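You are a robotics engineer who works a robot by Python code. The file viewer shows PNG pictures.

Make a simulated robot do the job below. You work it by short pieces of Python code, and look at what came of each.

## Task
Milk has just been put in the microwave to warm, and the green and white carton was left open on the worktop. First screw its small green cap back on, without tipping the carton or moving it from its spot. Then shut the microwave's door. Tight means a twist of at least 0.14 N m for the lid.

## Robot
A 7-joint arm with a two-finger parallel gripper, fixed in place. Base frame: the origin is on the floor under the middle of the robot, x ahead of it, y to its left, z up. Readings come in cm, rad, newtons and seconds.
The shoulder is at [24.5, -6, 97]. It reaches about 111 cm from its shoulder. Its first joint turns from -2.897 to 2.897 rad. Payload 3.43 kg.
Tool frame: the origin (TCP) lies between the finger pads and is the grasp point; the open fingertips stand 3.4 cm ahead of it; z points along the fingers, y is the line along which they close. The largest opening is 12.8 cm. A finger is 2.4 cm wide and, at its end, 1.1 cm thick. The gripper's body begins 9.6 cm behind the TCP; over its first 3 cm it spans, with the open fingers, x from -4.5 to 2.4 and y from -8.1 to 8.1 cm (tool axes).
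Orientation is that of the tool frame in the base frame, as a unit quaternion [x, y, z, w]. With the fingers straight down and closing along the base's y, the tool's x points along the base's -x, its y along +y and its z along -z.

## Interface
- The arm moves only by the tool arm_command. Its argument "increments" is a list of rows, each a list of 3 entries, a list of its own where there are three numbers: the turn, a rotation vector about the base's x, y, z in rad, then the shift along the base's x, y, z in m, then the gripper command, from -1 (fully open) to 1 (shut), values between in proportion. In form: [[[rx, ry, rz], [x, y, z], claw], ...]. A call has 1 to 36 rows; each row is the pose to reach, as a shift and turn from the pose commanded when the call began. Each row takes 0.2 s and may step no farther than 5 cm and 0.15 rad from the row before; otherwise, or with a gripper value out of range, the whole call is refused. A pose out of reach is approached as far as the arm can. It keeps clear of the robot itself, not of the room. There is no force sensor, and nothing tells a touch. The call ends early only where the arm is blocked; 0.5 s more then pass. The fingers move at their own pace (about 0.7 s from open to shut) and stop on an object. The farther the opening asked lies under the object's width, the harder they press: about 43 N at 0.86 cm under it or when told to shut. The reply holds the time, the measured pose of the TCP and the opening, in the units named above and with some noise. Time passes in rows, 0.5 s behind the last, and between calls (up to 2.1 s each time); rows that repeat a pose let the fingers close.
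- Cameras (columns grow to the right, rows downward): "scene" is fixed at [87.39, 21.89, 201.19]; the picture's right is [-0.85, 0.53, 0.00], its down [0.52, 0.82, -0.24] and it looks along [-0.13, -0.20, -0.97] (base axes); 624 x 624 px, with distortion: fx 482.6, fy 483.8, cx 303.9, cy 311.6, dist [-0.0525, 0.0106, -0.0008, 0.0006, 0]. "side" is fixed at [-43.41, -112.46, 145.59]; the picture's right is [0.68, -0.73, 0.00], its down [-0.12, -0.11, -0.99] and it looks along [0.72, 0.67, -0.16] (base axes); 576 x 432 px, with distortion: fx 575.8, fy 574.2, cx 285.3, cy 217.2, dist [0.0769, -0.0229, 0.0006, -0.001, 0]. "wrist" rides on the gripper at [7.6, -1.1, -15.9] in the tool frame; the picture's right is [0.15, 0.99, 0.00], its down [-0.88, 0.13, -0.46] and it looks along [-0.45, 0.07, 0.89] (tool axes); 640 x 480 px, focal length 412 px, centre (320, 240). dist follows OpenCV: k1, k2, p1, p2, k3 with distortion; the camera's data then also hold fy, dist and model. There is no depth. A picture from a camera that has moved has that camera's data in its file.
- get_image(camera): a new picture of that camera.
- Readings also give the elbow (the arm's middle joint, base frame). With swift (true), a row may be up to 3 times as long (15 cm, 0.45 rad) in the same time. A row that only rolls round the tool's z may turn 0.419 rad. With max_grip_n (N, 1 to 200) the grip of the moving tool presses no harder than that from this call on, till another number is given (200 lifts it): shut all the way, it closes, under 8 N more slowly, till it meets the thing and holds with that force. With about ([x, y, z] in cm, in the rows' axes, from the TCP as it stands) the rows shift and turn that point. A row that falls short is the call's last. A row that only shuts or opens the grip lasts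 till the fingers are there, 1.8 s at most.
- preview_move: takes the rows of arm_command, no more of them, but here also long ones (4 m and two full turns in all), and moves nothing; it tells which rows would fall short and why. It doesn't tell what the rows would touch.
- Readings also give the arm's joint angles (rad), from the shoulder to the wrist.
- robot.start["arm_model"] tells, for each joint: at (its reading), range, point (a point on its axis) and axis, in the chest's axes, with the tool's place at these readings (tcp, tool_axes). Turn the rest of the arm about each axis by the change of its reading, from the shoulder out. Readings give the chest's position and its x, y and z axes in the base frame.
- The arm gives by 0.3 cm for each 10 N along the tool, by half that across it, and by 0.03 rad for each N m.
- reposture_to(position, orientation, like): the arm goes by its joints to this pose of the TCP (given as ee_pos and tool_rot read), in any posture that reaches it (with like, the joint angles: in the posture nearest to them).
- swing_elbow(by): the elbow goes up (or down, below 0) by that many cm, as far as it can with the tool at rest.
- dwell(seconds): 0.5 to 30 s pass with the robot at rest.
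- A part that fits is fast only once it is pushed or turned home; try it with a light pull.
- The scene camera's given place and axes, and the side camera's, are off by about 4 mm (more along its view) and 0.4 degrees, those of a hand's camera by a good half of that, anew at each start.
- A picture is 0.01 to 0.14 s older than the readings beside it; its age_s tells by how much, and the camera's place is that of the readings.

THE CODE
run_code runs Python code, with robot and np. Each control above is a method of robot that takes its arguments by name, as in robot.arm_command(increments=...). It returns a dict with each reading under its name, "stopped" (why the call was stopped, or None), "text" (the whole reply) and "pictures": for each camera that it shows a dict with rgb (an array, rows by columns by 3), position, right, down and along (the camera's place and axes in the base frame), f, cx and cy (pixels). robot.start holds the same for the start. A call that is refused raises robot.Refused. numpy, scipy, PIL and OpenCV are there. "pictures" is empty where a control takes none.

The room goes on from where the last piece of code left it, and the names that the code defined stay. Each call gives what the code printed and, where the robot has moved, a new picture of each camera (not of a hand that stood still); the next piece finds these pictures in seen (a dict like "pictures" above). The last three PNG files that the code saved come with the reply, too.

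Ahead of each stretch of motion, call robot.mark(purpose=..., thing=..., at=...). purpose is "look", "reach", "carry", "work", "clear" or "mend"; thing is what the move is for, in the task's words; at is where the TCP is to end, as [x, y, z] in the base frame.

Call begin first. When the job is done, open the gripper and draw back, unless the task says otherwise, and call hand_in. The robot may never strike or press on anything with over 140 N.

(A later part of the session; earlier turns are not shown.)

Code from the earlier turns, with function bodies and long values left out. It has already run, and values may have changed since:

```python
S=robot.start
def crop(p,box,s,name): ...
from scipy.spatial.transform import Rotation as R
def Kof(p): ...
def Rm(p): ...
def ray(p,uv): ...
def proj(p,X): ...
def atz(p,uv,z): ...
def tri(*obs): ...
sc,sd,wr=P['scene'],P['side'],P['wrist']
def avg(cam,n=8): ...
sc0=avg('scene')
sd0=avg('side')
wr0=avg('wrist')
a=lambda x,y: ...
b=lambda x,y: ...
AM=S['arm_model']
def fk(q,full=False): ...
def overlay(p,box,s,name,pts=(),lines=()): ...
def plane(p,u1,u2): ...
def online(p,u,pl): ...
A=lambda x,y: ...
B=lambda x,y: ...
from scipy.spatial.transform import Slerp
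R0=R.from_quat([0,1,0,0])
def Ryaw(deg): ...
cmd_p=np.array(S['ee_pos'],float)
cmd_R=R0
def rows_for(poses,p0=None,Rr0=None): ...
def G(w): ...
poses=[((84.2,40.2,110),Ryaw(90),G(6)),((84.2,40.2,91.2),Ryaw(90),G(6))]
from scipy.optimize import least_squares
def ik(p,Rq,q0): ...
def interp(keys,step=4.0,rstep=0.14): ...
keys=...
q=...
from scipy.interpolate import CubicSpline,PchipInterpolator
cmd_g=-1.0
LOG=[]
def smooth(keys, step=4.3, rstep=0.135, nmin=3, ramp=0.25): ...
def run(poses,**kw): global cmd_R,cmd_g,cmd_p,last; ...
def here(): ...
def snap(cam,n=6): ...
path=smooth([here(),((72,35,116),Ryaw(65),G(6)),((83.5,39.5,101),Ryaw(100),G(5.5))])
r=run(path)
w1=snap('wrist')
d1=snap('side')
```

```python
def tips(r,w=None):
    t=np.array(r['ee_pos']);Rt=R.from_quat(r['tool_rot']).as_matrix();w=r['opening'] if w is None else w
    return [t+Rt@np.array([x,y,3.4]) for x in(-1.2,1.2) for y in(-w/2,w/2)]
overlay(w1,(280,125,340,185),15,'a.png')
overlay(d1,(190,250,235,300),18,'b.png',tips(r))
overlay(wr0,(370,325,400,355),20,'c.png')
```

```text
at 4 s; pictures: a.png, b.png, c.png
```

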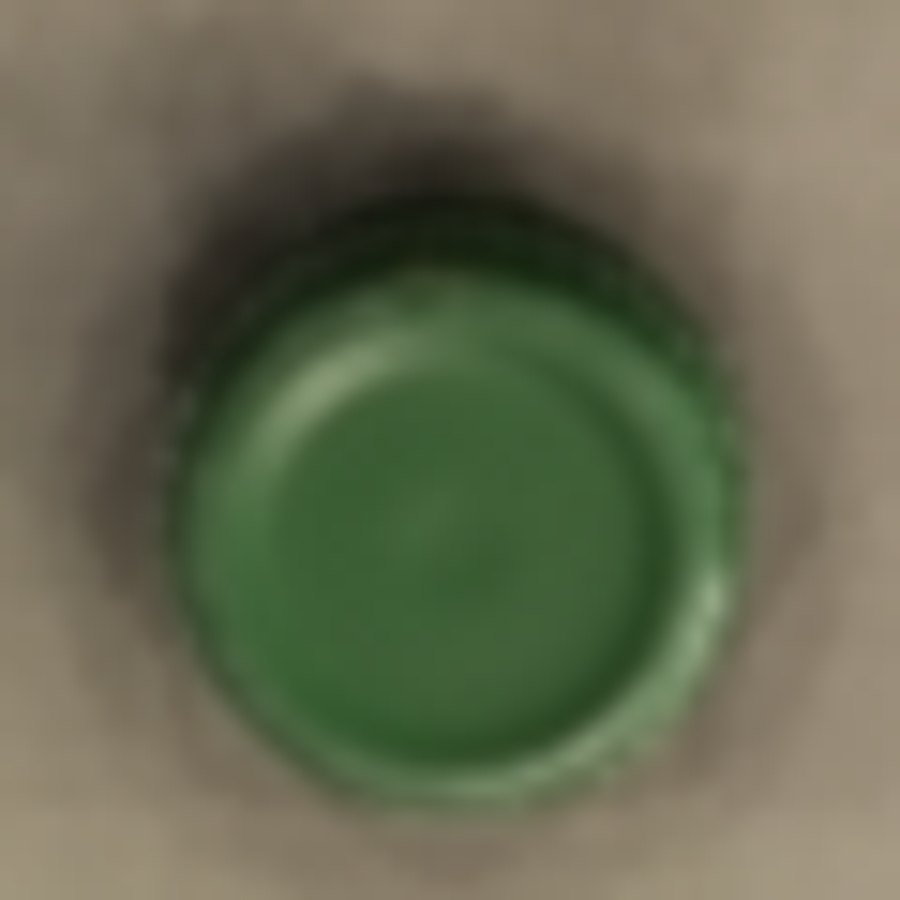

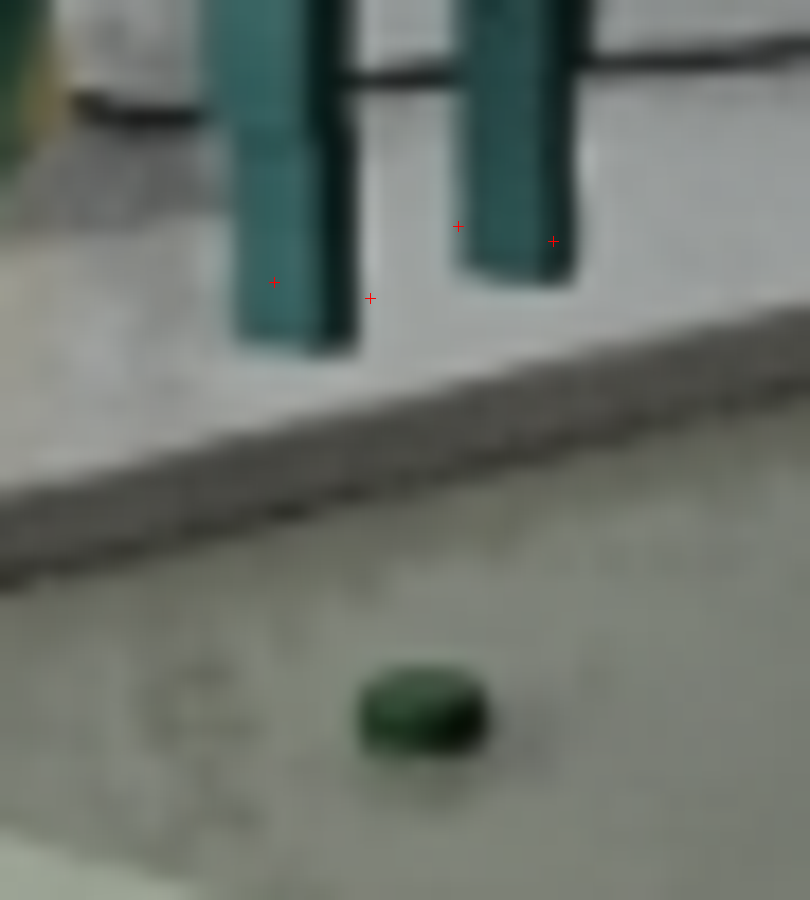

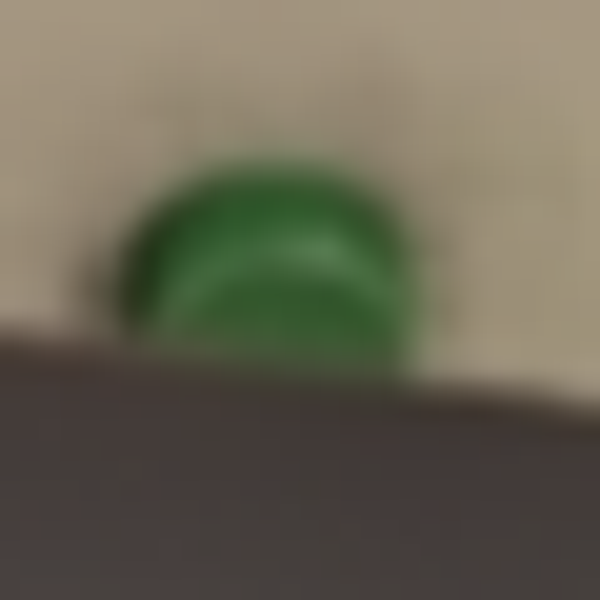

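```python
def adj(p,x,wrist=False):
    # x: shift (3, cm) and turn (3, rad) in camera axes
    q=dict(p);M=Rm(p); q['position']=np.array(p['position'])+M.T@x[:3]
    M2=(M.T@R.from_rotvec(x[3:6]).as_matrix()).T; q['right'],q['down'],q['along']=M2
    return q
OBS=[] # (cam, picture, point name or fixed xyz, uv, sigma)
OBS+=[('scene',sc0,'cap',(361.5,495.6),.5),('side',sd0,'cap',(213.0,288.1),.5),('wrist',w1,'cap',(309.8,160.8),.7),('wrist',wr0,'cap',(383.75,341.75),1.5)]
T1=tips(r);T0=tips(S)
z=lambda x,y,b,s:(b[0]+x/s-.5,b[1]+y/s-.5)
print([proj(d1,t)[0]*18-np.array([189.5,249.5])*18 for t in T1])
overlay(w1,(230,150,420,250),6,'a.png',T1)
print([(proj(wr0,t)[0]+.5-[100,120])*2.5 for t in T0]);print([(proj(w1,t)[0]+.5-[230,150])*6 for t in T1]);print([(proj(sc0,t)[0]+.5-[480,190])*6 for t in T0])
overlay(wr0,(160,145,210,220),12,'b.png',T0)
overlay(wr0,(425,185,475,255),12,'c.png',T0)
```

```text
[array([458.52307151, 226.02022777]), array([274.08911691, 282.61830171]), array([553.68093306, 241.28404859]), array([370.33355811, 298.57478622])]
[array([229.0123242 , 218.07036597]), array([844.64005035, 301.04237279]), array([229.6051186 , 103.08748551]), array([877.68157804, 195.06926284])]
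[array([196.04712114, 392.96625835]), array([834.02360204, 479.96319642]), array([221.65016402, 120.41445163]), array([893.5459905 , 217.16995279])]
[array([129.71513022, 414.67235805]), array([422.95353125, 802.7146983 ]), array([197.84070004, 370.78667428]), array([491.58750428, 755.5120099 ])]
at 4 s; pictures: a.png, b.png, c.png
```

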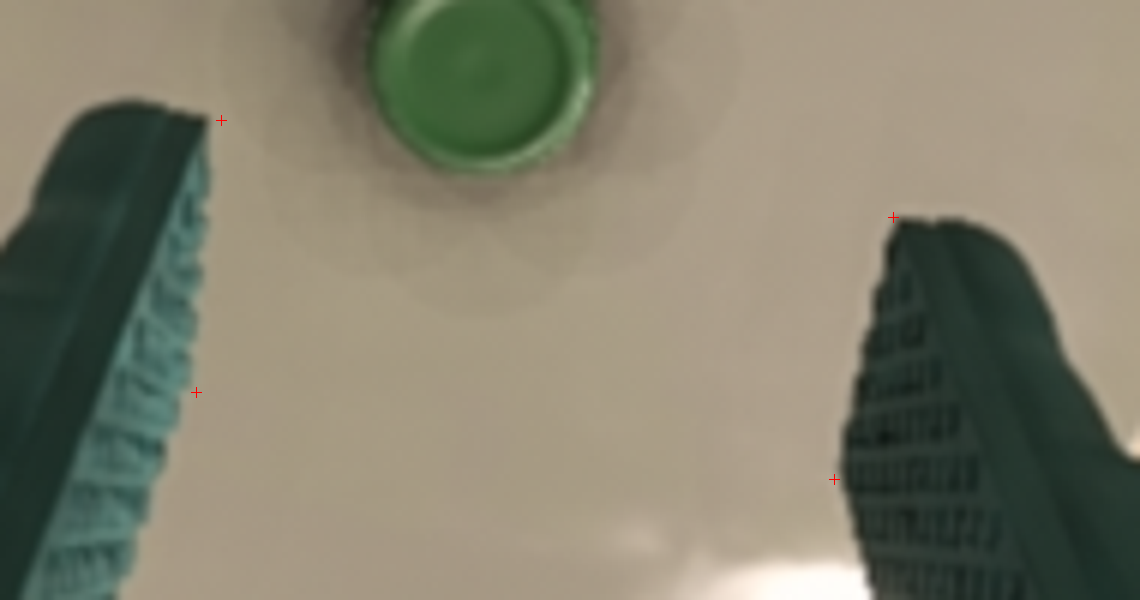

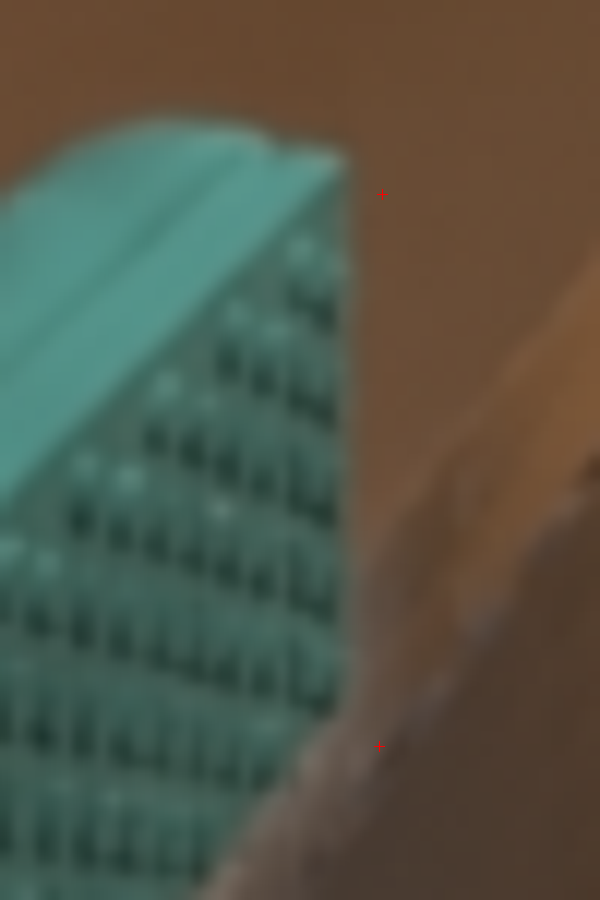

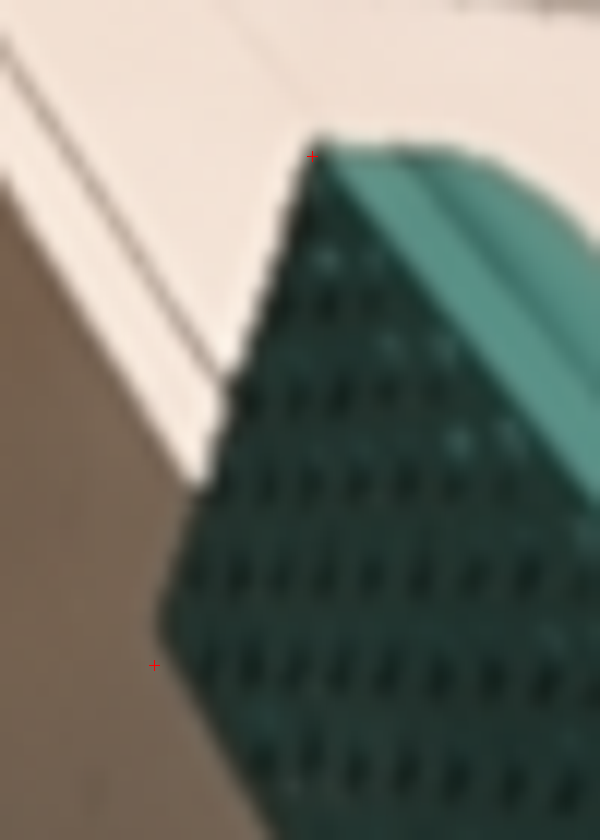

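```python
OBS+=[('side',d1,T1[0],z(465,270,(190,250),18),.7),('side',d1,T1[2],z(548,286,(190,250),18),.7),('side',d1,T1[3],z(360,346,(190,250),18),.7)]
OBS+=[('scene',sc0,T0[1],z(436,820,(480,190),6),1),('scene',sc0,T0[0],z(138,420,(480,190),6),1.5)]
OBS+=[('wrist',wr0,T0[2],z(350+14,155+2,(160,145),12),1.5),('wrist',wr0,T0[0],z(345+14,705,(160,145),12),2),('wrist',wr0,T0[3],z(320-14,135-2,(425,185),12),1.5),('wrist',wr0,T0[1],z(158-14,625,(425,185),12),2)]
OBS+=[('scene',sc0,'neck',(255+424/12-.5,370+396/12-.5),.5),('side',sd0,'neck',z(410,200,(245,222),18),.7)]
OBS+=[('scene',sc,'handle',a(616,243),.7),('side',sd,'handle',b(361,256),.7),('scene',sc,'door_in',a(567,88),.7),('side',sd,'door_in',b(420,213),.7),('scene',sc,'door_out',a(603,128),.7),('side',sd,'door_out',b(388,210),.7)]
PT={'cap':[84.2,40.4,89],'neck':[87,16,111.5],'handle':[65,2,110],'door_in':[64,-5,114],'door_out':[64,-2.5,114]}
def ba(verbose=True):
    global CX
    names=list(PT);cams=['scene','side','wrist']
    sig={'scene':[.3,.3,.5,.005,.005,.005],'side':[.3,.3,.5,.005,.005,.005],'wrist':[.15,.15,.25,.003,.003,.003]}
    def f(x):
        C={c:x[6*i:6*i+6] for i,c in enumerate(cams)};X={n:x[18+3*i:21+3*i] for i,n in enumerate(names)}
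        res=[C[c]/sig[c] for c in cams]
        for c,p,n,uv,s in OBS: res.append((proj(adj(p,C[c]),X[n] if isinstance(n,str) else n)[0]-uv)/s)
        return np.concatenate(res)
    s=least_squares(f,np.r_[np.zeros(18),np.concatenate([PT[n] for n in names])],x_scale=np.r_[np.concatenate([sig[c] for c in cams]),np.ones(3*len(names))])
    cov=np.linalg.inv(s.jac.T@s.jac);sd_=np.sqrt(np.diag(cov))
    CX={c:s.x[6*i:6*i+6] for i,c in enumerate(cams)}
    for i,n in enumerate(names): PT[n]=s.x[18+3*i:21+3*i]; print(n,PT[n].round(2),sd_[18+3*i:21+3*i].round(2))
    if verbose: print({c:CX[c].round(4) for c in cams}); print(s.fun[18:].reshape(-1,2).round(1).tolist())
ba()
def circ(c,rad,n=48,Rt=None):
    t=np.linspace(0,2*np.pi,n); L=np.c_[rad*np.cos(t),rad*np.sin(t),0*t]
    return np.array(c)+(L if Rt is None else L@Rt.T)
c=PT['cap']
overlay(adj(w1,CX['wrist']),(280,125,340,185),15,'a.png',[c],[circ(c-[0,0,.1],1.3),circ(c-[0,0,1.2],1.35)])
overlay(adj(wr0,CX['wrist']),(370,325,400,355),20,'b.png',[c],[circ(c-[0,0,.1],1.3),circ(c-[0,0,1.2],1.35)])
```

```text
cap [83.9  40.07 89.84] [0.06 0.08 0.21]
neck [ 86.77  16.05 112.26] [0.14 0.14 0.28]
handle [ 65.51   1.62 110.97] [0.17 0.17 0.23]
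door_in [ 64.32  -5.17 115.13] [0.18 0.18 0.23]
door_out [ 63.93  -2.58 115.04] [0.17 0.18 0.23]
{'scene': array([-4.270e-02, -1.299e-01,  3.568e-01,  1.100e-03, -3.000e-04,
       -3.000e-03]), 'side': array([ 0.0501, -0.0683,  0.0547,  0.004 , -0.0001,  0.0006]), 'wrist': array([ 0.0202,  0.1035,  0.0392, -0.0005,  0.0018, -0.0009])}
[[0.3, 0.1], [-0.4, -0.2], [-0.0, -0.4], [0.9, 0.0], [-0.6, 0.1], [0.3, 0.1], [0.7, -0.1], [-0.6, -0.8], [0.0, 0.5], [0.1, 0.3], [0.1, 0.5], [-0.2, -0.2], [-0.1, 0.6], [-0.2, -0.1], [-0.6, 0.0], [0.4, 0.1], [0.7, 0.0], [-0.1, -0.0], [-0.1, 0.0], [0.1, 0.0], [0.2, -0.0]]
at 4 s; pictures: a.png, b.png
```

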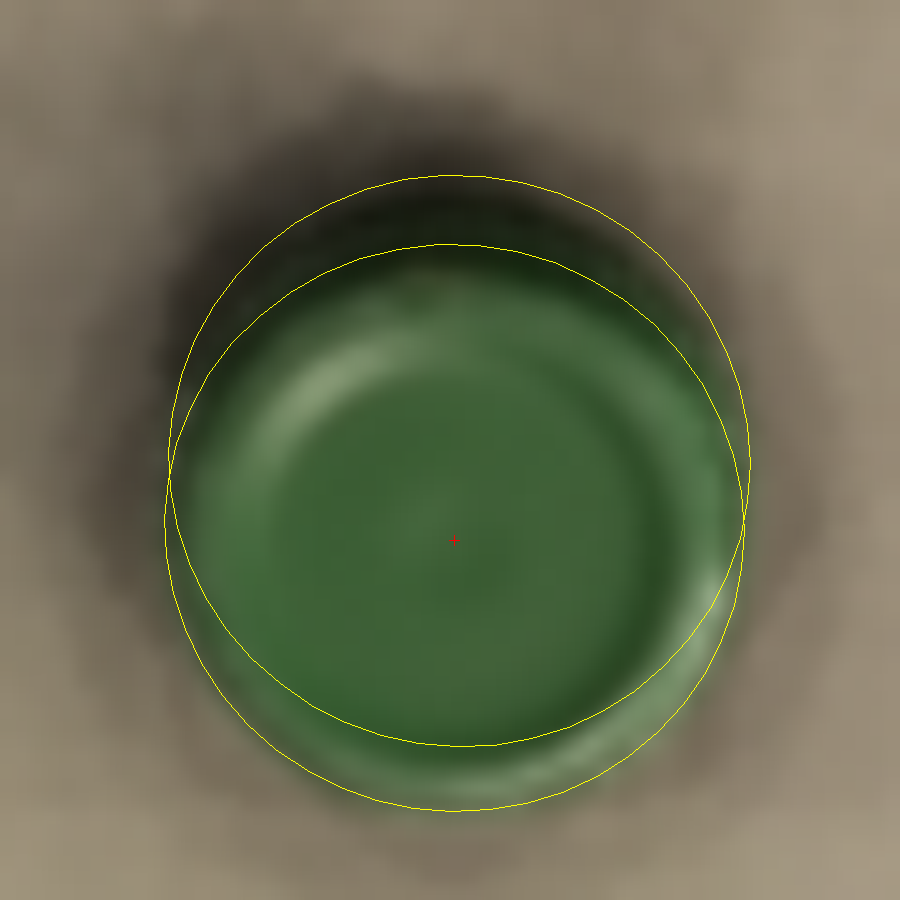

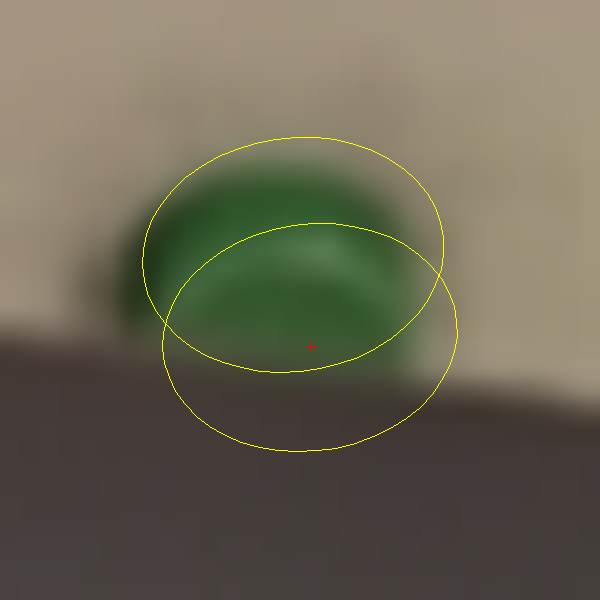

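```python
path=smooth([here(),((83.9,40.05,96),Ryaw(125),G(4.8)),((83.92,40.05,92.25),Ryaw(130),G(4.4))],step=2.0)
print(len(path))
r=run(path)
w2=snap('wrist');s2=snap('scene');d2=snap('side')
overlay(adj(w2,CX['wrist']),(250,150,400,270),7,'a.png',[c]+tips(r),[circ(c-[0,0,.1],1.3),circ(c-[0,0,1.15],1.3)])
overlay(adj(d2,CX['side']),(195,270,235,305),20,'b.png',[c]+tips(r))
```

```text
6
t: 5.9
ee_pos: [83.73, 40.04, 92.4]
tool_rot: [0.907, -0.422, 0.001, 0.002]
opening: 4.49
joint angles: [-0.77, 0.848, -0.428, 0.979, -0.969, 1.192, -0.855]
elbow: [52.26, 18.2, 124.0]
joints allow a turn about the tool's z of: [5.76, -2.618]
chest position: [25.88, 0.04, 96.69]
chest axes: [[0.9999, -0.0002, -0.0137], [0.0002, 1.0, 0.0], [0.0137, 0.0, 0.9999]]
cmd [83.92 40.05 92.25] err [-0.19 -0.01  0.15] [-0.0045 -0.0001  0.0017]
at 6 s; pictures: scene, wrist, side, a.png, b.png
```

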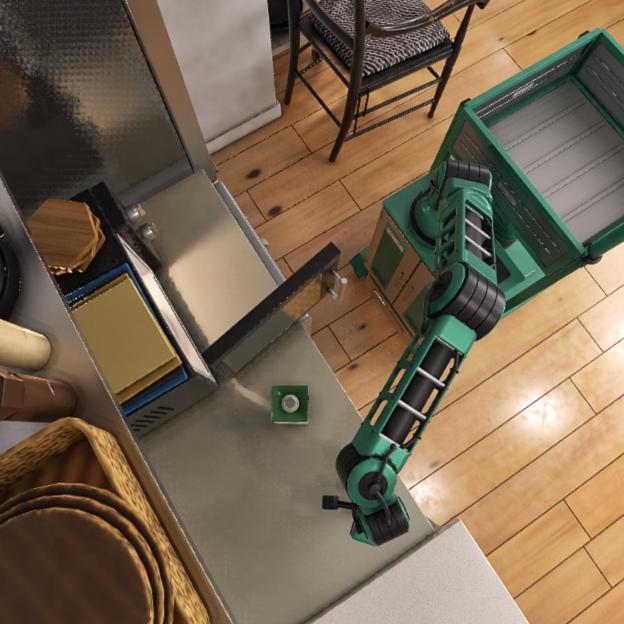

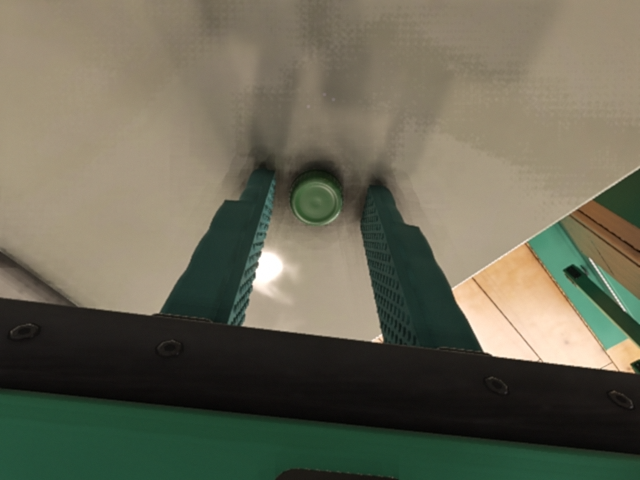

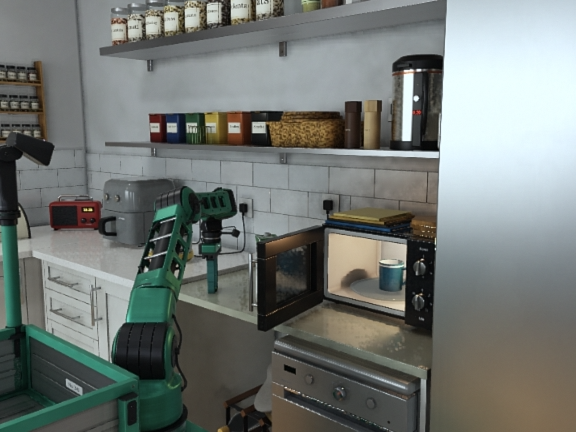

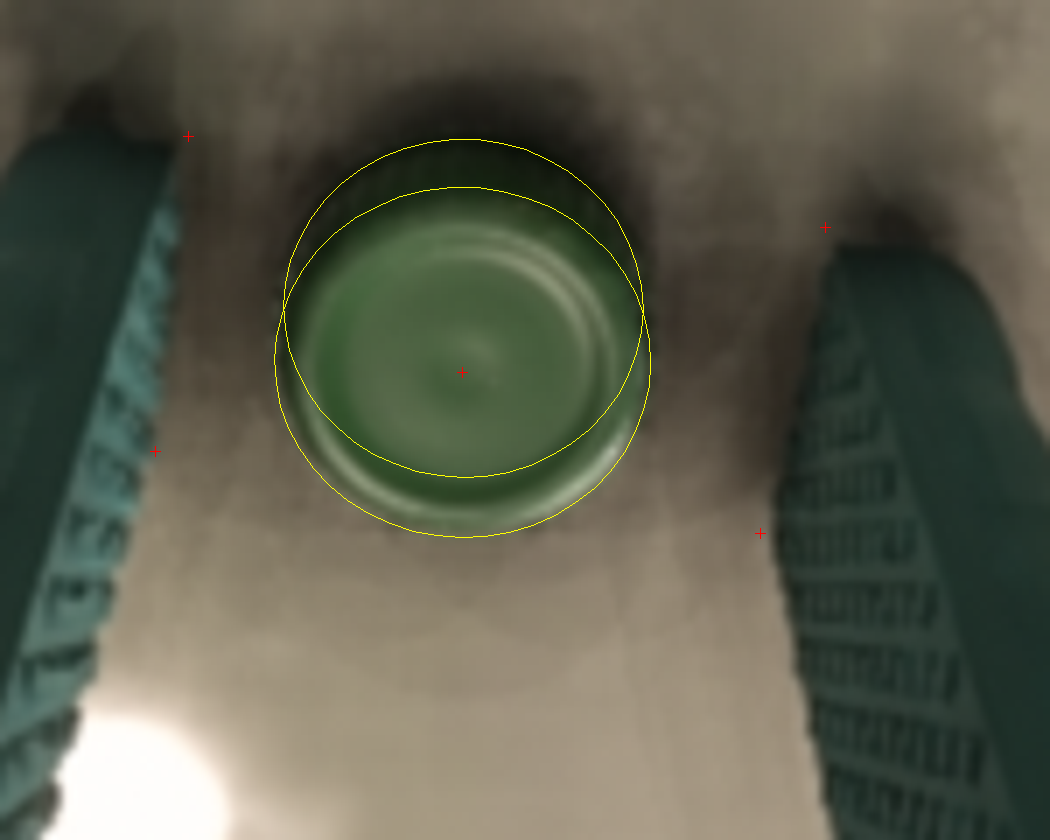

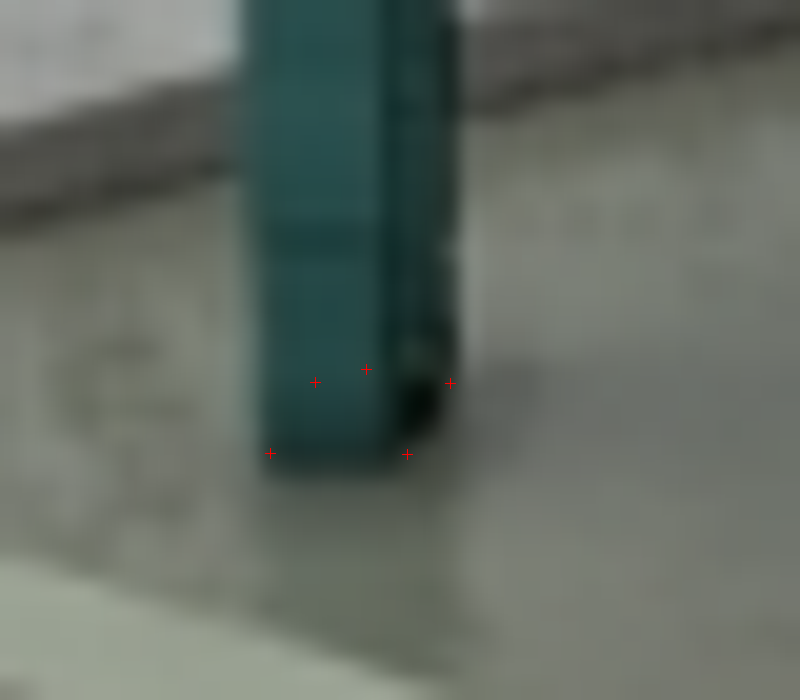

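```python
p=np.array([84.03,40.06,92.15])
r=run([(p,cmd_R,1.0)]*6,max_grip_n=30)
w3=snap('wrist')
overlay(adj(w3,CX['wrist']),(250,150,400,270),7,'a.png',[c]+tips(r),[circ(c-[0,0,.1],1.3),circ(c-[0,0,1.15],1.3)])
print(robot.get_image(camera='wrist').keys())
```

```text
t: 7.5
ee_pos: [83.83, 40.13, 92.47]
tool_rot: [0.906, -0.423, -0.005, -0.002]
opening: 2.62
joint angles: [-0.757, 0.85, -0.414, 0.974, -0.969, 1.194, -0.855]
elbow: [52.25, 18.01, 124.17]
joints allow a turn about the tool's z of: [5.76, -2.618]
chest position: [25.87, 0.04, 96.69]
chest axes: [[0.9999, -0.0002, -0.0137], [0.0002, 1.0, 0.0], [0.0137, 0.0, 0.9999]]
cmd [84.03 40.06 92.15] err [-0.2   0.07  0.32] [ 0.0079  0.0074 -0.001 ]
dict_keys(['stopped', 'text', 'taken', 'pictures'])
at 8 s; pictures: scene, wrist, side, a.png
```

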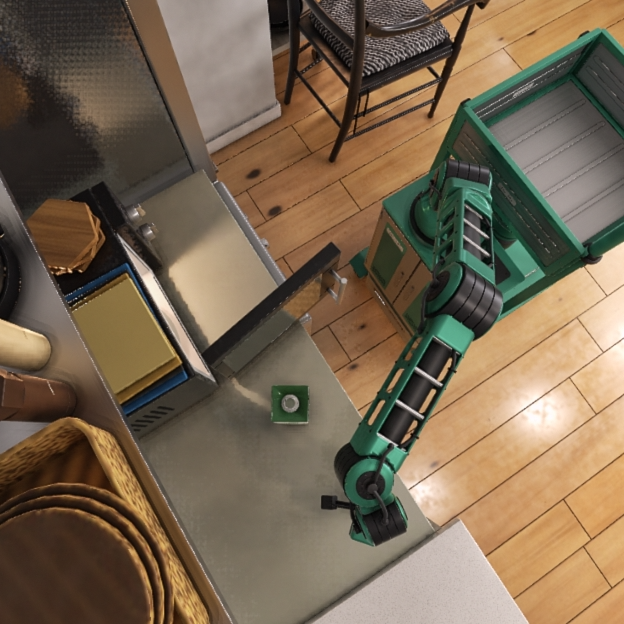

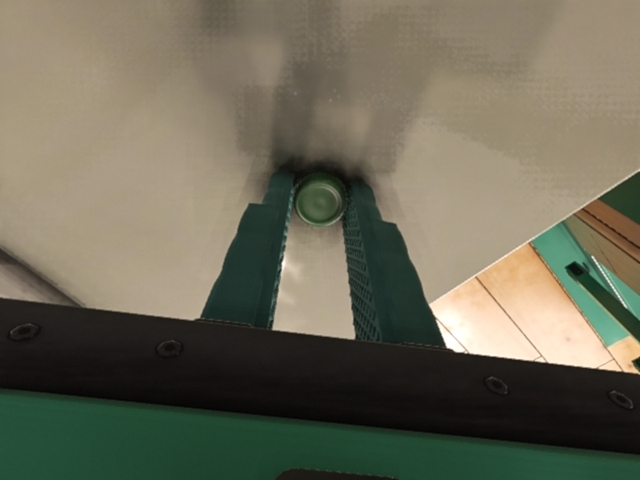

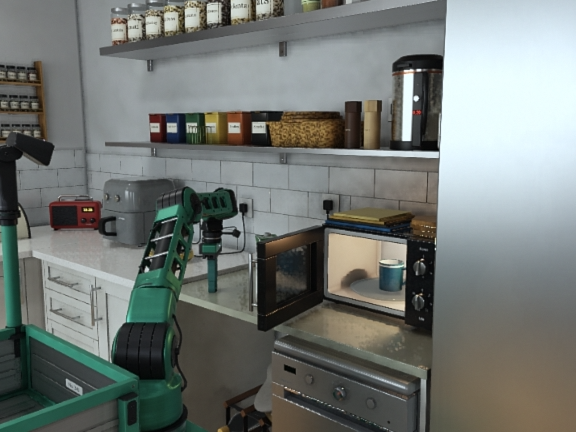

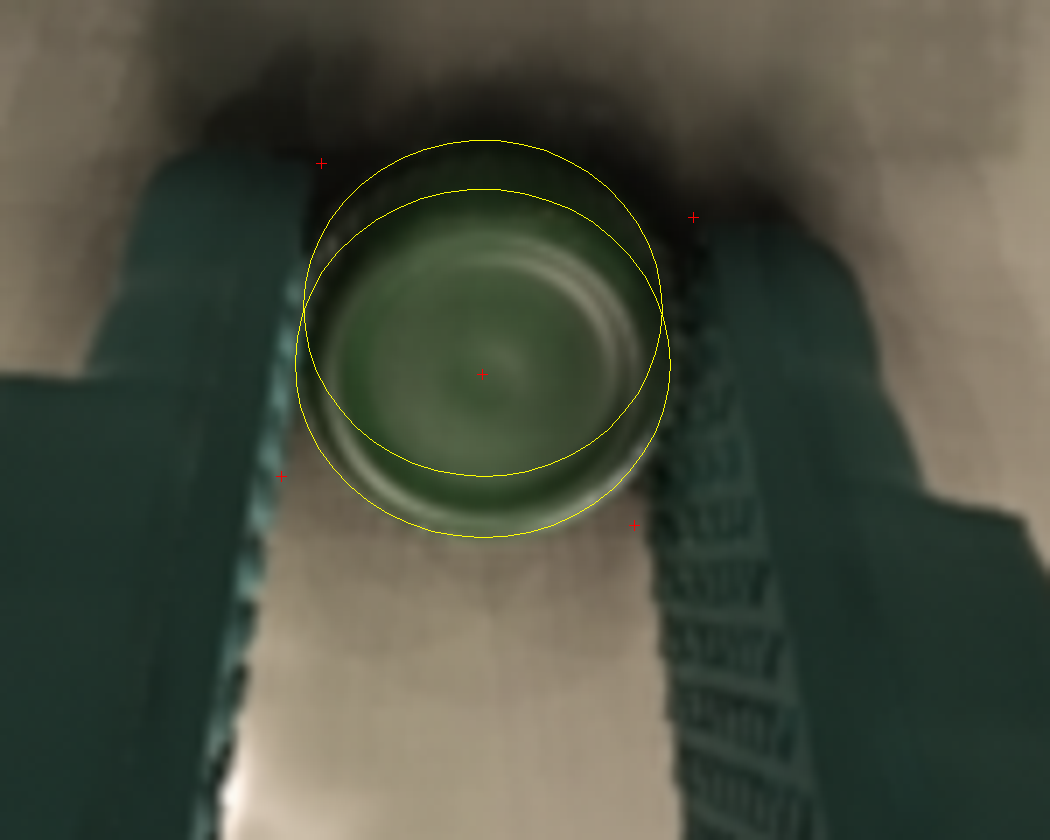

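```python
for i in range(3):
    g=robot.get_image(camera='wrist');p_=g['pictures']['wrist'];print(p_['position'],p_['along'],p_['right'],g['text'])
mount=np.array([7.6,-1.1,-15.9])
Mc=np.array([[0.146,0.9893,0.0],[-0.88,0.13,-0.456],[-0.4515,0.0646,0.8899]]);u,s_,vt=np.linalg.svd(Mc);Mc=u@vt
def tool_from_cam(p):
    Rt=Rm(p).T@Mc; return np.array(p['position'])-Rt@mount,R.from_matrix(Rt)
for w,rr,Rc in zip([wr0,w1,w2,w3],[S]+LOG,[R0,Ryaw(100),Ryaw(130),Ryaw(130)]):
    t,Rt=tool_from_cam(w); f=fk(rr['joint angles'])
    print(t.round(2),rr['ee_pos'],f[0].round(2),(Rt*Rc.inv()).as_rotvec().round(4),(R.from_quat(rr['tool_rot'])*Rc.inv()).as_rotvec().round(4),(R.from_matrix(f[1])*Rc.inv()).as_rotvec().round(4))
```

```text
[ 89.69  34.9  108.29] [-0.3465  0.3078 -0.8861] [-6.632e-01 -7.484e-01 -6.000e-04] taken
[ 89.69  34.9  108.29] [-0.3465  0.3078 -0.8861] [-6.632e-01 -7.484e-01 -6.000e-04] taken
[ 89.69  34.9  108.29] [-0.3465  0.3078 -0.8861] [-6.632e-01 -7.484e-01 -6.000e-04] taken
[ 44.33  22.51 130.57] [44.39, 22.52, 130.61] [ 42.72  22.58 131.27] [-0.0012 -0.0001  0.0003] [0. 0. 0.] [ 0.0005 -0.0144 -0.0025]
[ 83.41  39.58 100.96] [83.46, 39.52, 101.14] [ 82.13  39.61 102.27] [-0.0006  0.0001 -0.0001] [-0.0013 -0.0015 -0.0032] [-0.0012 -0.0147 -0.0027]
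[83.74 40.02 92.41] [83.73, 40.04, 92.4] [82.49 40.17 93.68] [-0.0024  0.0029  0.0021] [-0.0045 -0.0001  0.0017] [-0.0004 -0.0137  0.0008]
[83.85 40.09 92.45] [83.83, 40.13, 92.47] [82.72 40.04 93.64] [0.0052 0.0063 0.0015] [ 0.0079  0.0074 -0.001 ] [ 0.006  -0.0089 -0.0015]
at 8 s; pictures: none, as the robot has not moved
```

```python
keys=[here(),((84.0,39.8,96),Ryaw(133),1),((84,35,109),Ryaw(160),1),((84.8,28,117),Ryaw(185),1),((86,22.5,118.8),Ryaw(200),1)]
path=smooth(keys,step=3.6)
more=smooth([path[-1],((86.8,16.05,119.5),Ryaw(240),1),((86.8,16.05,115),Ryaw(240),1)])
print(len(path),robot.preview_move(increments=rows_for(path+more))['text'])
for zz in (120,121,122):
    print(zz,robot.preview_move(increments=rows_for(path+smooth([path[-1],((86.8,16.05,zz),Ryaw(240),1)])))['text'])
ok=robot.preview_move(increments=rows_for(path))['text']
if ok.startswith('every'):
    robot.mark(purpose='carry',thing='small green cap',at=[86.8,16.05,115.3])
    r=run(path)
    w4=snap('wrist');s4=snap('scene');d4=snap('side')
```

```text
12 every row is in reach
120 every row is in reach
121 every row is in reach
122 every row is in reach
t: 10.4
ee_pos: [85.91, 22.39, 118.89]
tool_rot: [0.985, 0.173, -0.002, 0.0]
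opening: 2.62
joint angles: [-0.243, 0.632, 0.307, 0.726, -0.695, 1.862, -2.321]
elbow: [53.57, 2.5, 131.41]
joints allow a turn about the tool's z of: [3.142, -0.873]
chest position: [25.89, 0.04, 96.68]
chest axes: [[0.9999, -0.0001, -0.0138], [0.0001, 1.0, 0.0], [0.0138, 0.0, 0.9999]]
cmd [ 86.   22.5 118.8] err [-0.09 -0.11  0.09] [-0.0007  0.0039 -0.0013]
at 10 s; pictures: scene, wrist, side
```

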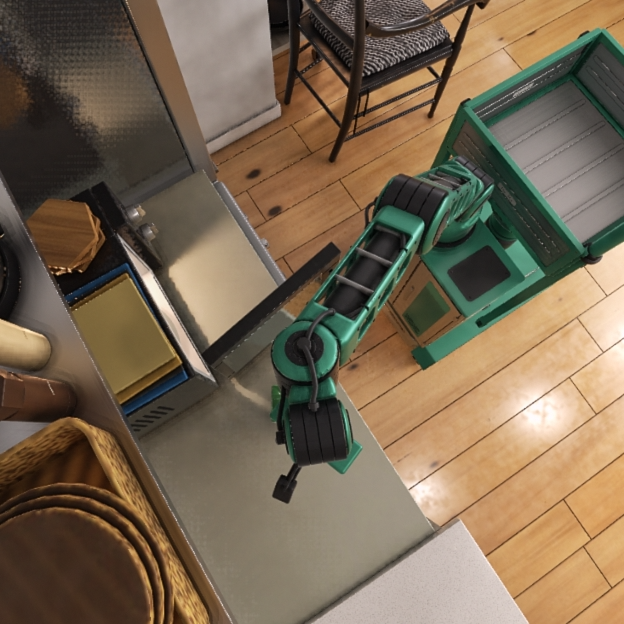

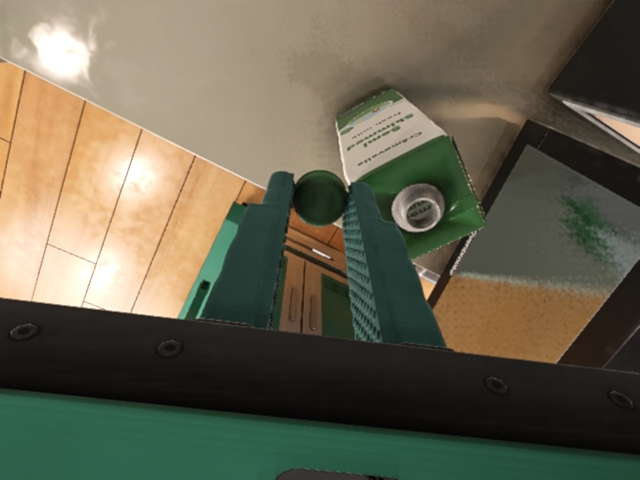

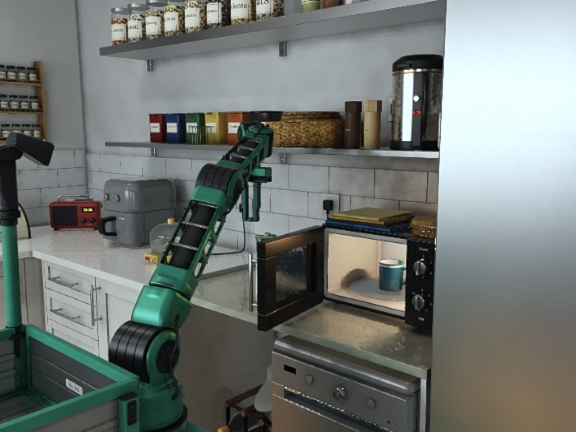

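```python
n=PT['neck']
def gam(p,g=0.6):
    q=dict(p);q['rgb']=255*(np.clip(p['rgb'],0,255)/255)**g;return q
overlay(adj(w4,CX['wrist']),(385,175,455,245),14,'a.png',[n],[circ(n,1.1)])
overlay(gam(w4),(285,160,360,235),13,'b.png')
overlay(w4,(320,70,510,280),5,'c.png')
```

```text
at 10 s; pictures: a.png, b.png, c.png
```

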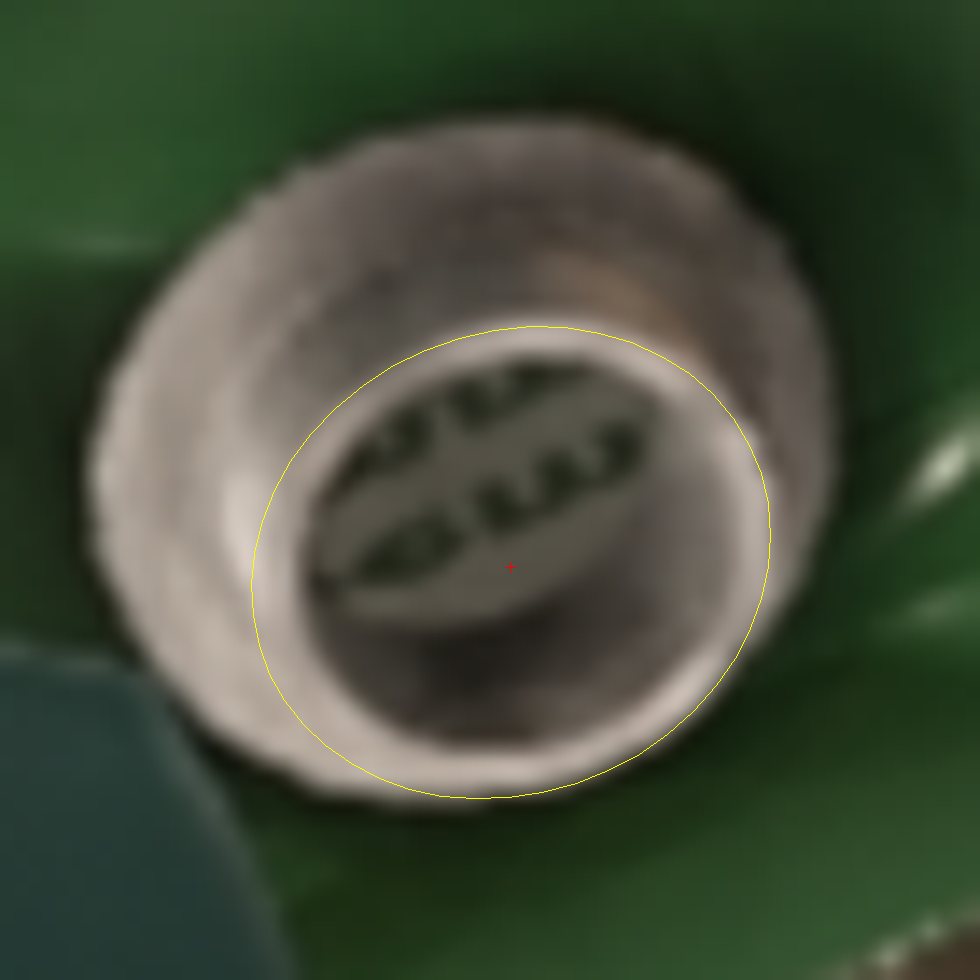

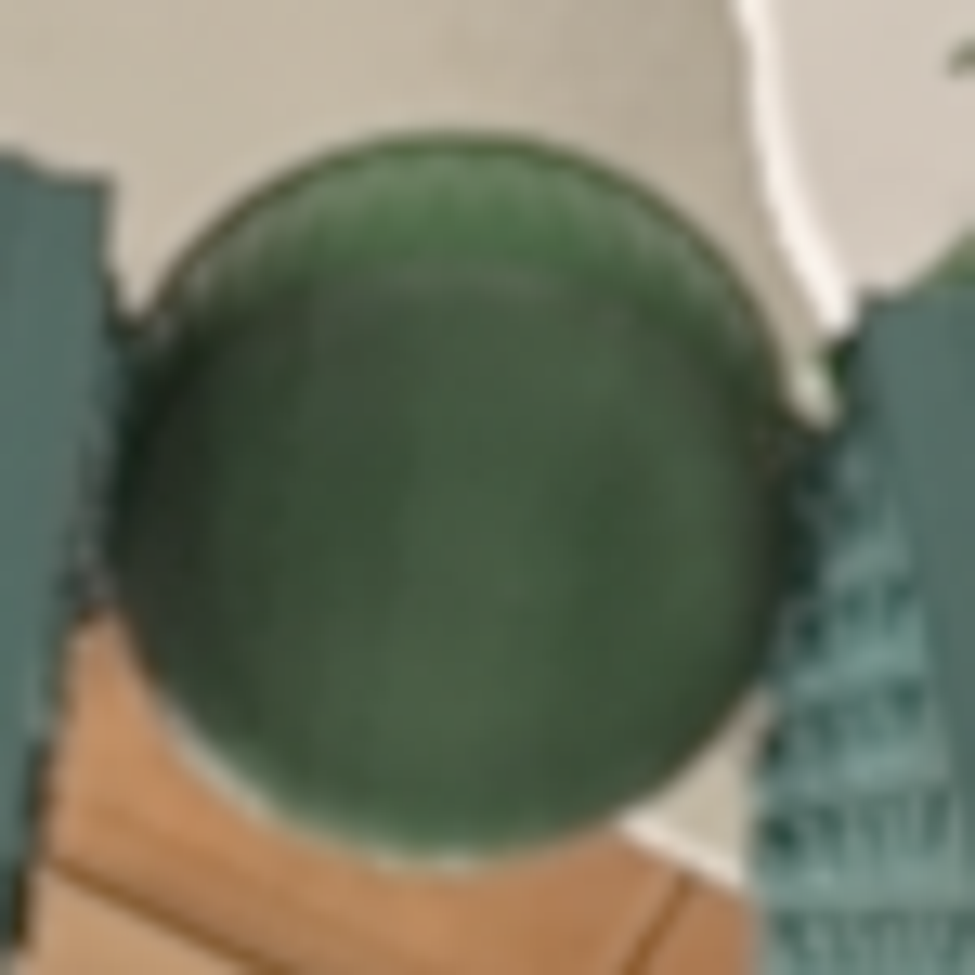

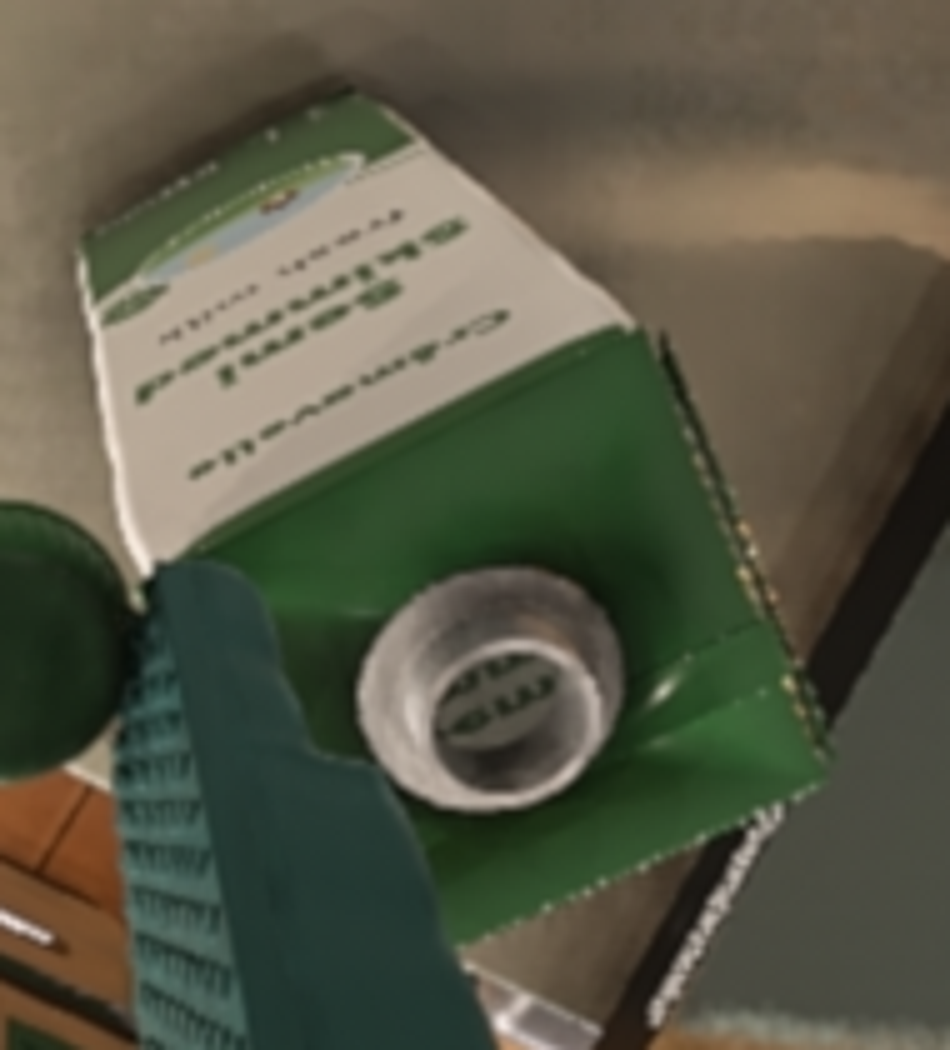

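```python
OBS+=[('wrist',w4,'neck',z(519,555,(385,175),14),1.5),('wrist',w2,'cap',z(465,368,(250,150),7),1.5)]
ba(False)
n=PT['neck']
t4,R4=tool_from_cam(w4);print(t4,(R4*cmd_R.inv()).as_rotvec())
M4=R4.as_matrix()
capx=np.array([0.03,0.0])
overlay(gam(adj(w4,CX['wrist'])),(285,160,360,235),13,'b.png',[t4+M4@[*capx,2.6]],[circ(t4+M4@[*capx,2.72],1.3,Rt=M4),circ(t4+M4@[*capx,3.73],1.3,Rt=M4)])
def roll_rows(p,y0,y1,z0,z1,stepdeg=8):
    k=int(np.ceil(abs(y1-y0)/stepdeg)); return [(np.array([p[0],p[1],z0+(z1-z0)*i/k]),Ryaw(y0+(y1-y0)*i/k),1.0) for i in range(1,k+1)]
for y0 in (225,235,245):
  for tot in (300,330,345,360):
    ps=[((86.8,16.05,120),Ryaw(y0),1),((86.8,16.05,115),Ryaw(y0),1)]+roll_rows(n,y0,y0-tot,115,115,20)
    print(y0,tot,robot.preview_move(increments=rows_for(ps))['text'])
```

```text
cap [83.91 40.07 89.82] [0.05 0.07 0.18]
neck [ 86.81  16.05 112.22] [0.09 0.1  0.22]
handle [ 65.52   1.61 110.96] [0.16 0.16 0.22]
door_in [ 64.33  -5.19 115.12] [0.17 0.18 0.22]
door_out [ 63.94  -2.6  115.03] [0.17 0.17 0.22]
[ 85.95927922  22.53645147 118.90157699] [-0.00263878  0.00469444 -0.00020113]
225 300 would fall short: row 13, 14, 15, 16, 17 (row 13: joint 6, 7 at its end (1 is at the shoulder); short by 0.2 cm and 1.693 rad; another posture of the arm reaches the last pose)
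225 330 would fall short: row 13, 14, 15, 16, 17, 18 (row 13: joint 6, 7 at its end (1 is at the shoulder); short by 0.3 cm and 1.798 rad; another posture of the arm reaches the last pose)
225 345 would fall short: row 13, 14, 15, 16, 17, 18, 19 (row 13: joint 6, 7 at its end (1 is at the shoulder); short by 0.1 cm and 1.85 rad; another posture of the arm reaches the last pose)
225 360 would fall short: row 13, 14, 15, 16, 17, 18 (row 13: joint 6, 7 at its end (1 is at the shoulder); short by 0.2 cm and 1.693 rad; another posture of the arm reaches the last pose)
235 300 would fall short: row 13, 14, 15, 16, 17 (row 13: joint 6, 7 at its end (1 is at the shoulder); short by 0.1 cm and 1.868 rad; another posture of the arm reaches the last pose)
235 330 would fall short: row 14, 15, 16, 17, 18, 19 (row 14: joint 6, 7 at its end (1 is at the shoulder); short by 0.2 cm and 1.641 rad; another posture of the arm reaches the last pose)
235 345 would fall short: row 14, 15, 16, 17, 18, 19 (row 14: joint 6, 7 at its end (1 is at the shoulder); short by 0.2 cm and 1.693 rad; another posture of the arm reaches the last pose)
235 360 would fall short: row 13, 14, 15, 16, 17, 18 (row 13: joint 6, 7 at its end (1 is at the shoulder); short by 0.1 cm and 1.868 rad; another posture of the arm reaches the last pose)
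245 300 would fall short: row 14, 15, 16, 17 (row 14: joint 6, 7 at its end (1 is at the shoulder); short by 0.2 cm and 1.693 rad; another posture of the arm reaches the last pose)
245 330 would fall short: row 14, 15, 16, 17, 18, 19 (row 14: joint 6, 7 at its end (1 is at the shoulder); short by 0.3 cm and 1.815 rad; another posture of the arm reaches the last pose)
245 345 would fall short: row 14, 15, 16, 17, 18, 19, 20 (row 14: joint 6, 7 at its end (1 is at the shoulder); short by 0.1 cm and 1.868 rad; another posture of the arm reaches the last pose)
245 360 would fall short: row 14, 15, 16, 17, 18, 19 (row 14: joint 6, 7 at its end (1 is at the shoulder); short by 0.2 cm and 1.693 rad; another posture of the arm reaches the last pose)
at 10 s; pictures: scene, wrist, side, b.png
```

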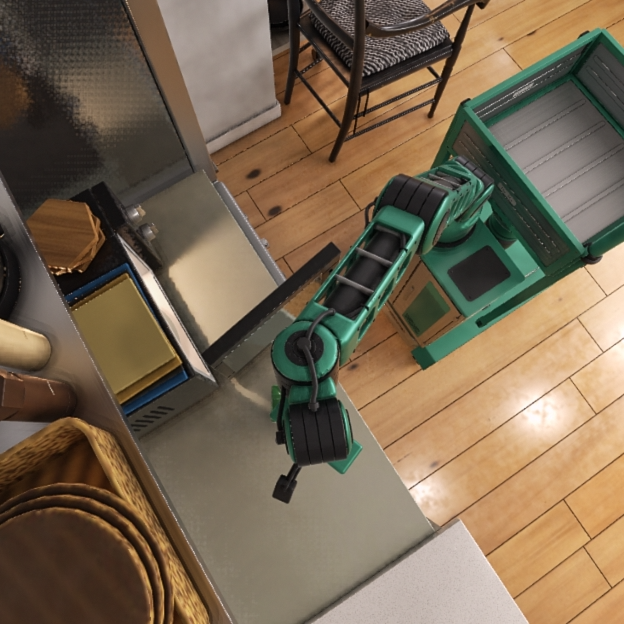

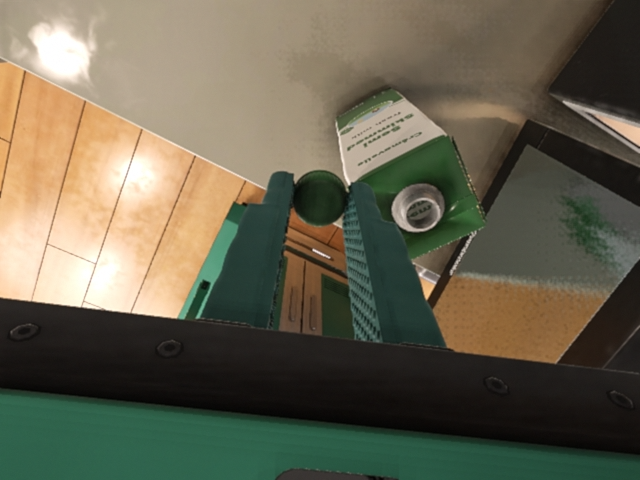

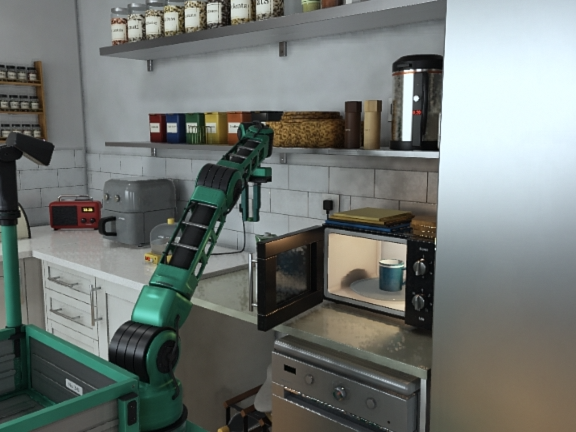

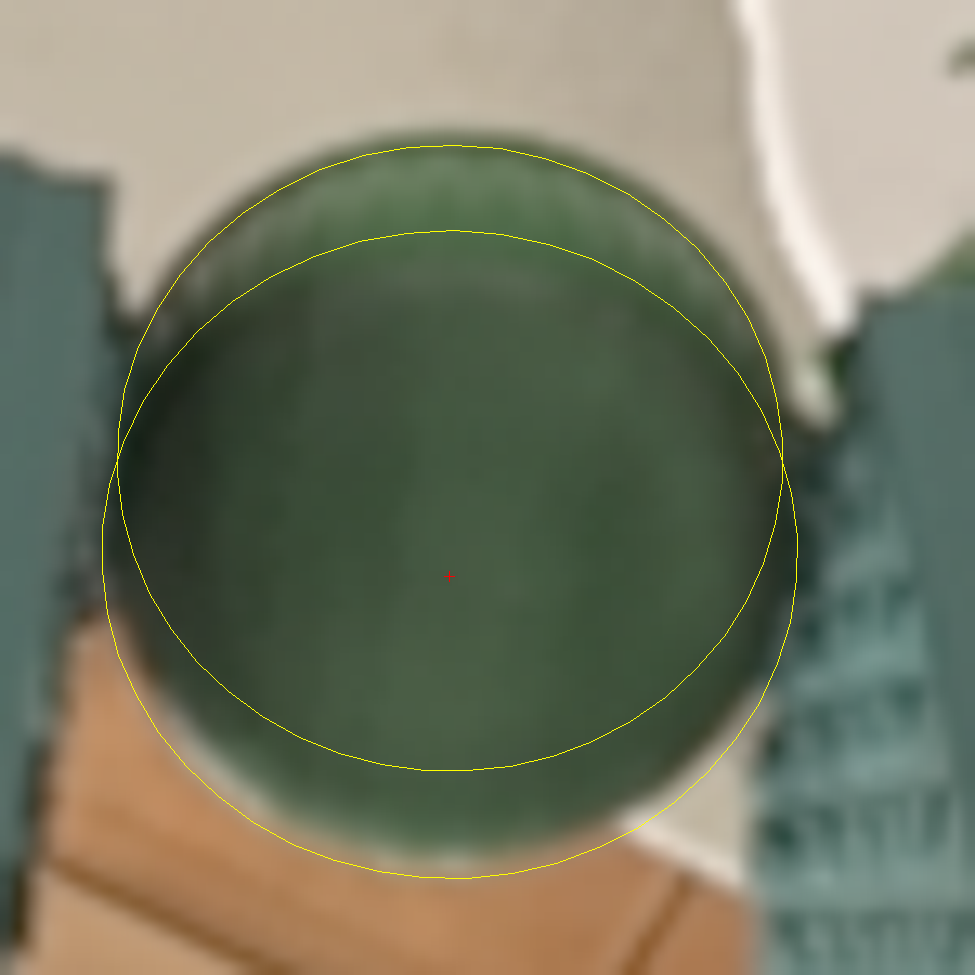

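```python
cmd_yaw=200.0
def yrows(ps):  # (pos,yaw,g) with unwrapped yaw
    return [[[0,0,float(np.radians(y-cmd_yaw))],((np.array(p)-cmd_p)/100).round(5).tolist(),float(g)] for p,y,g in ps]
for y0 in (225,235,245):
    ps=[((86.8,16.05,120),y0,1),((86.8,16.05,115),y0,1)]+[((86.8,16.05,115),y0-20*i,1) for i in range(1,21)]
    print(y0,robot.preview_move(increments=yrows(ps))['text'])
```

```text
225 every row is in reach
235 every row is in reach
245 every row is in reach
at 10 s; pictures: scene, wrist, side
```

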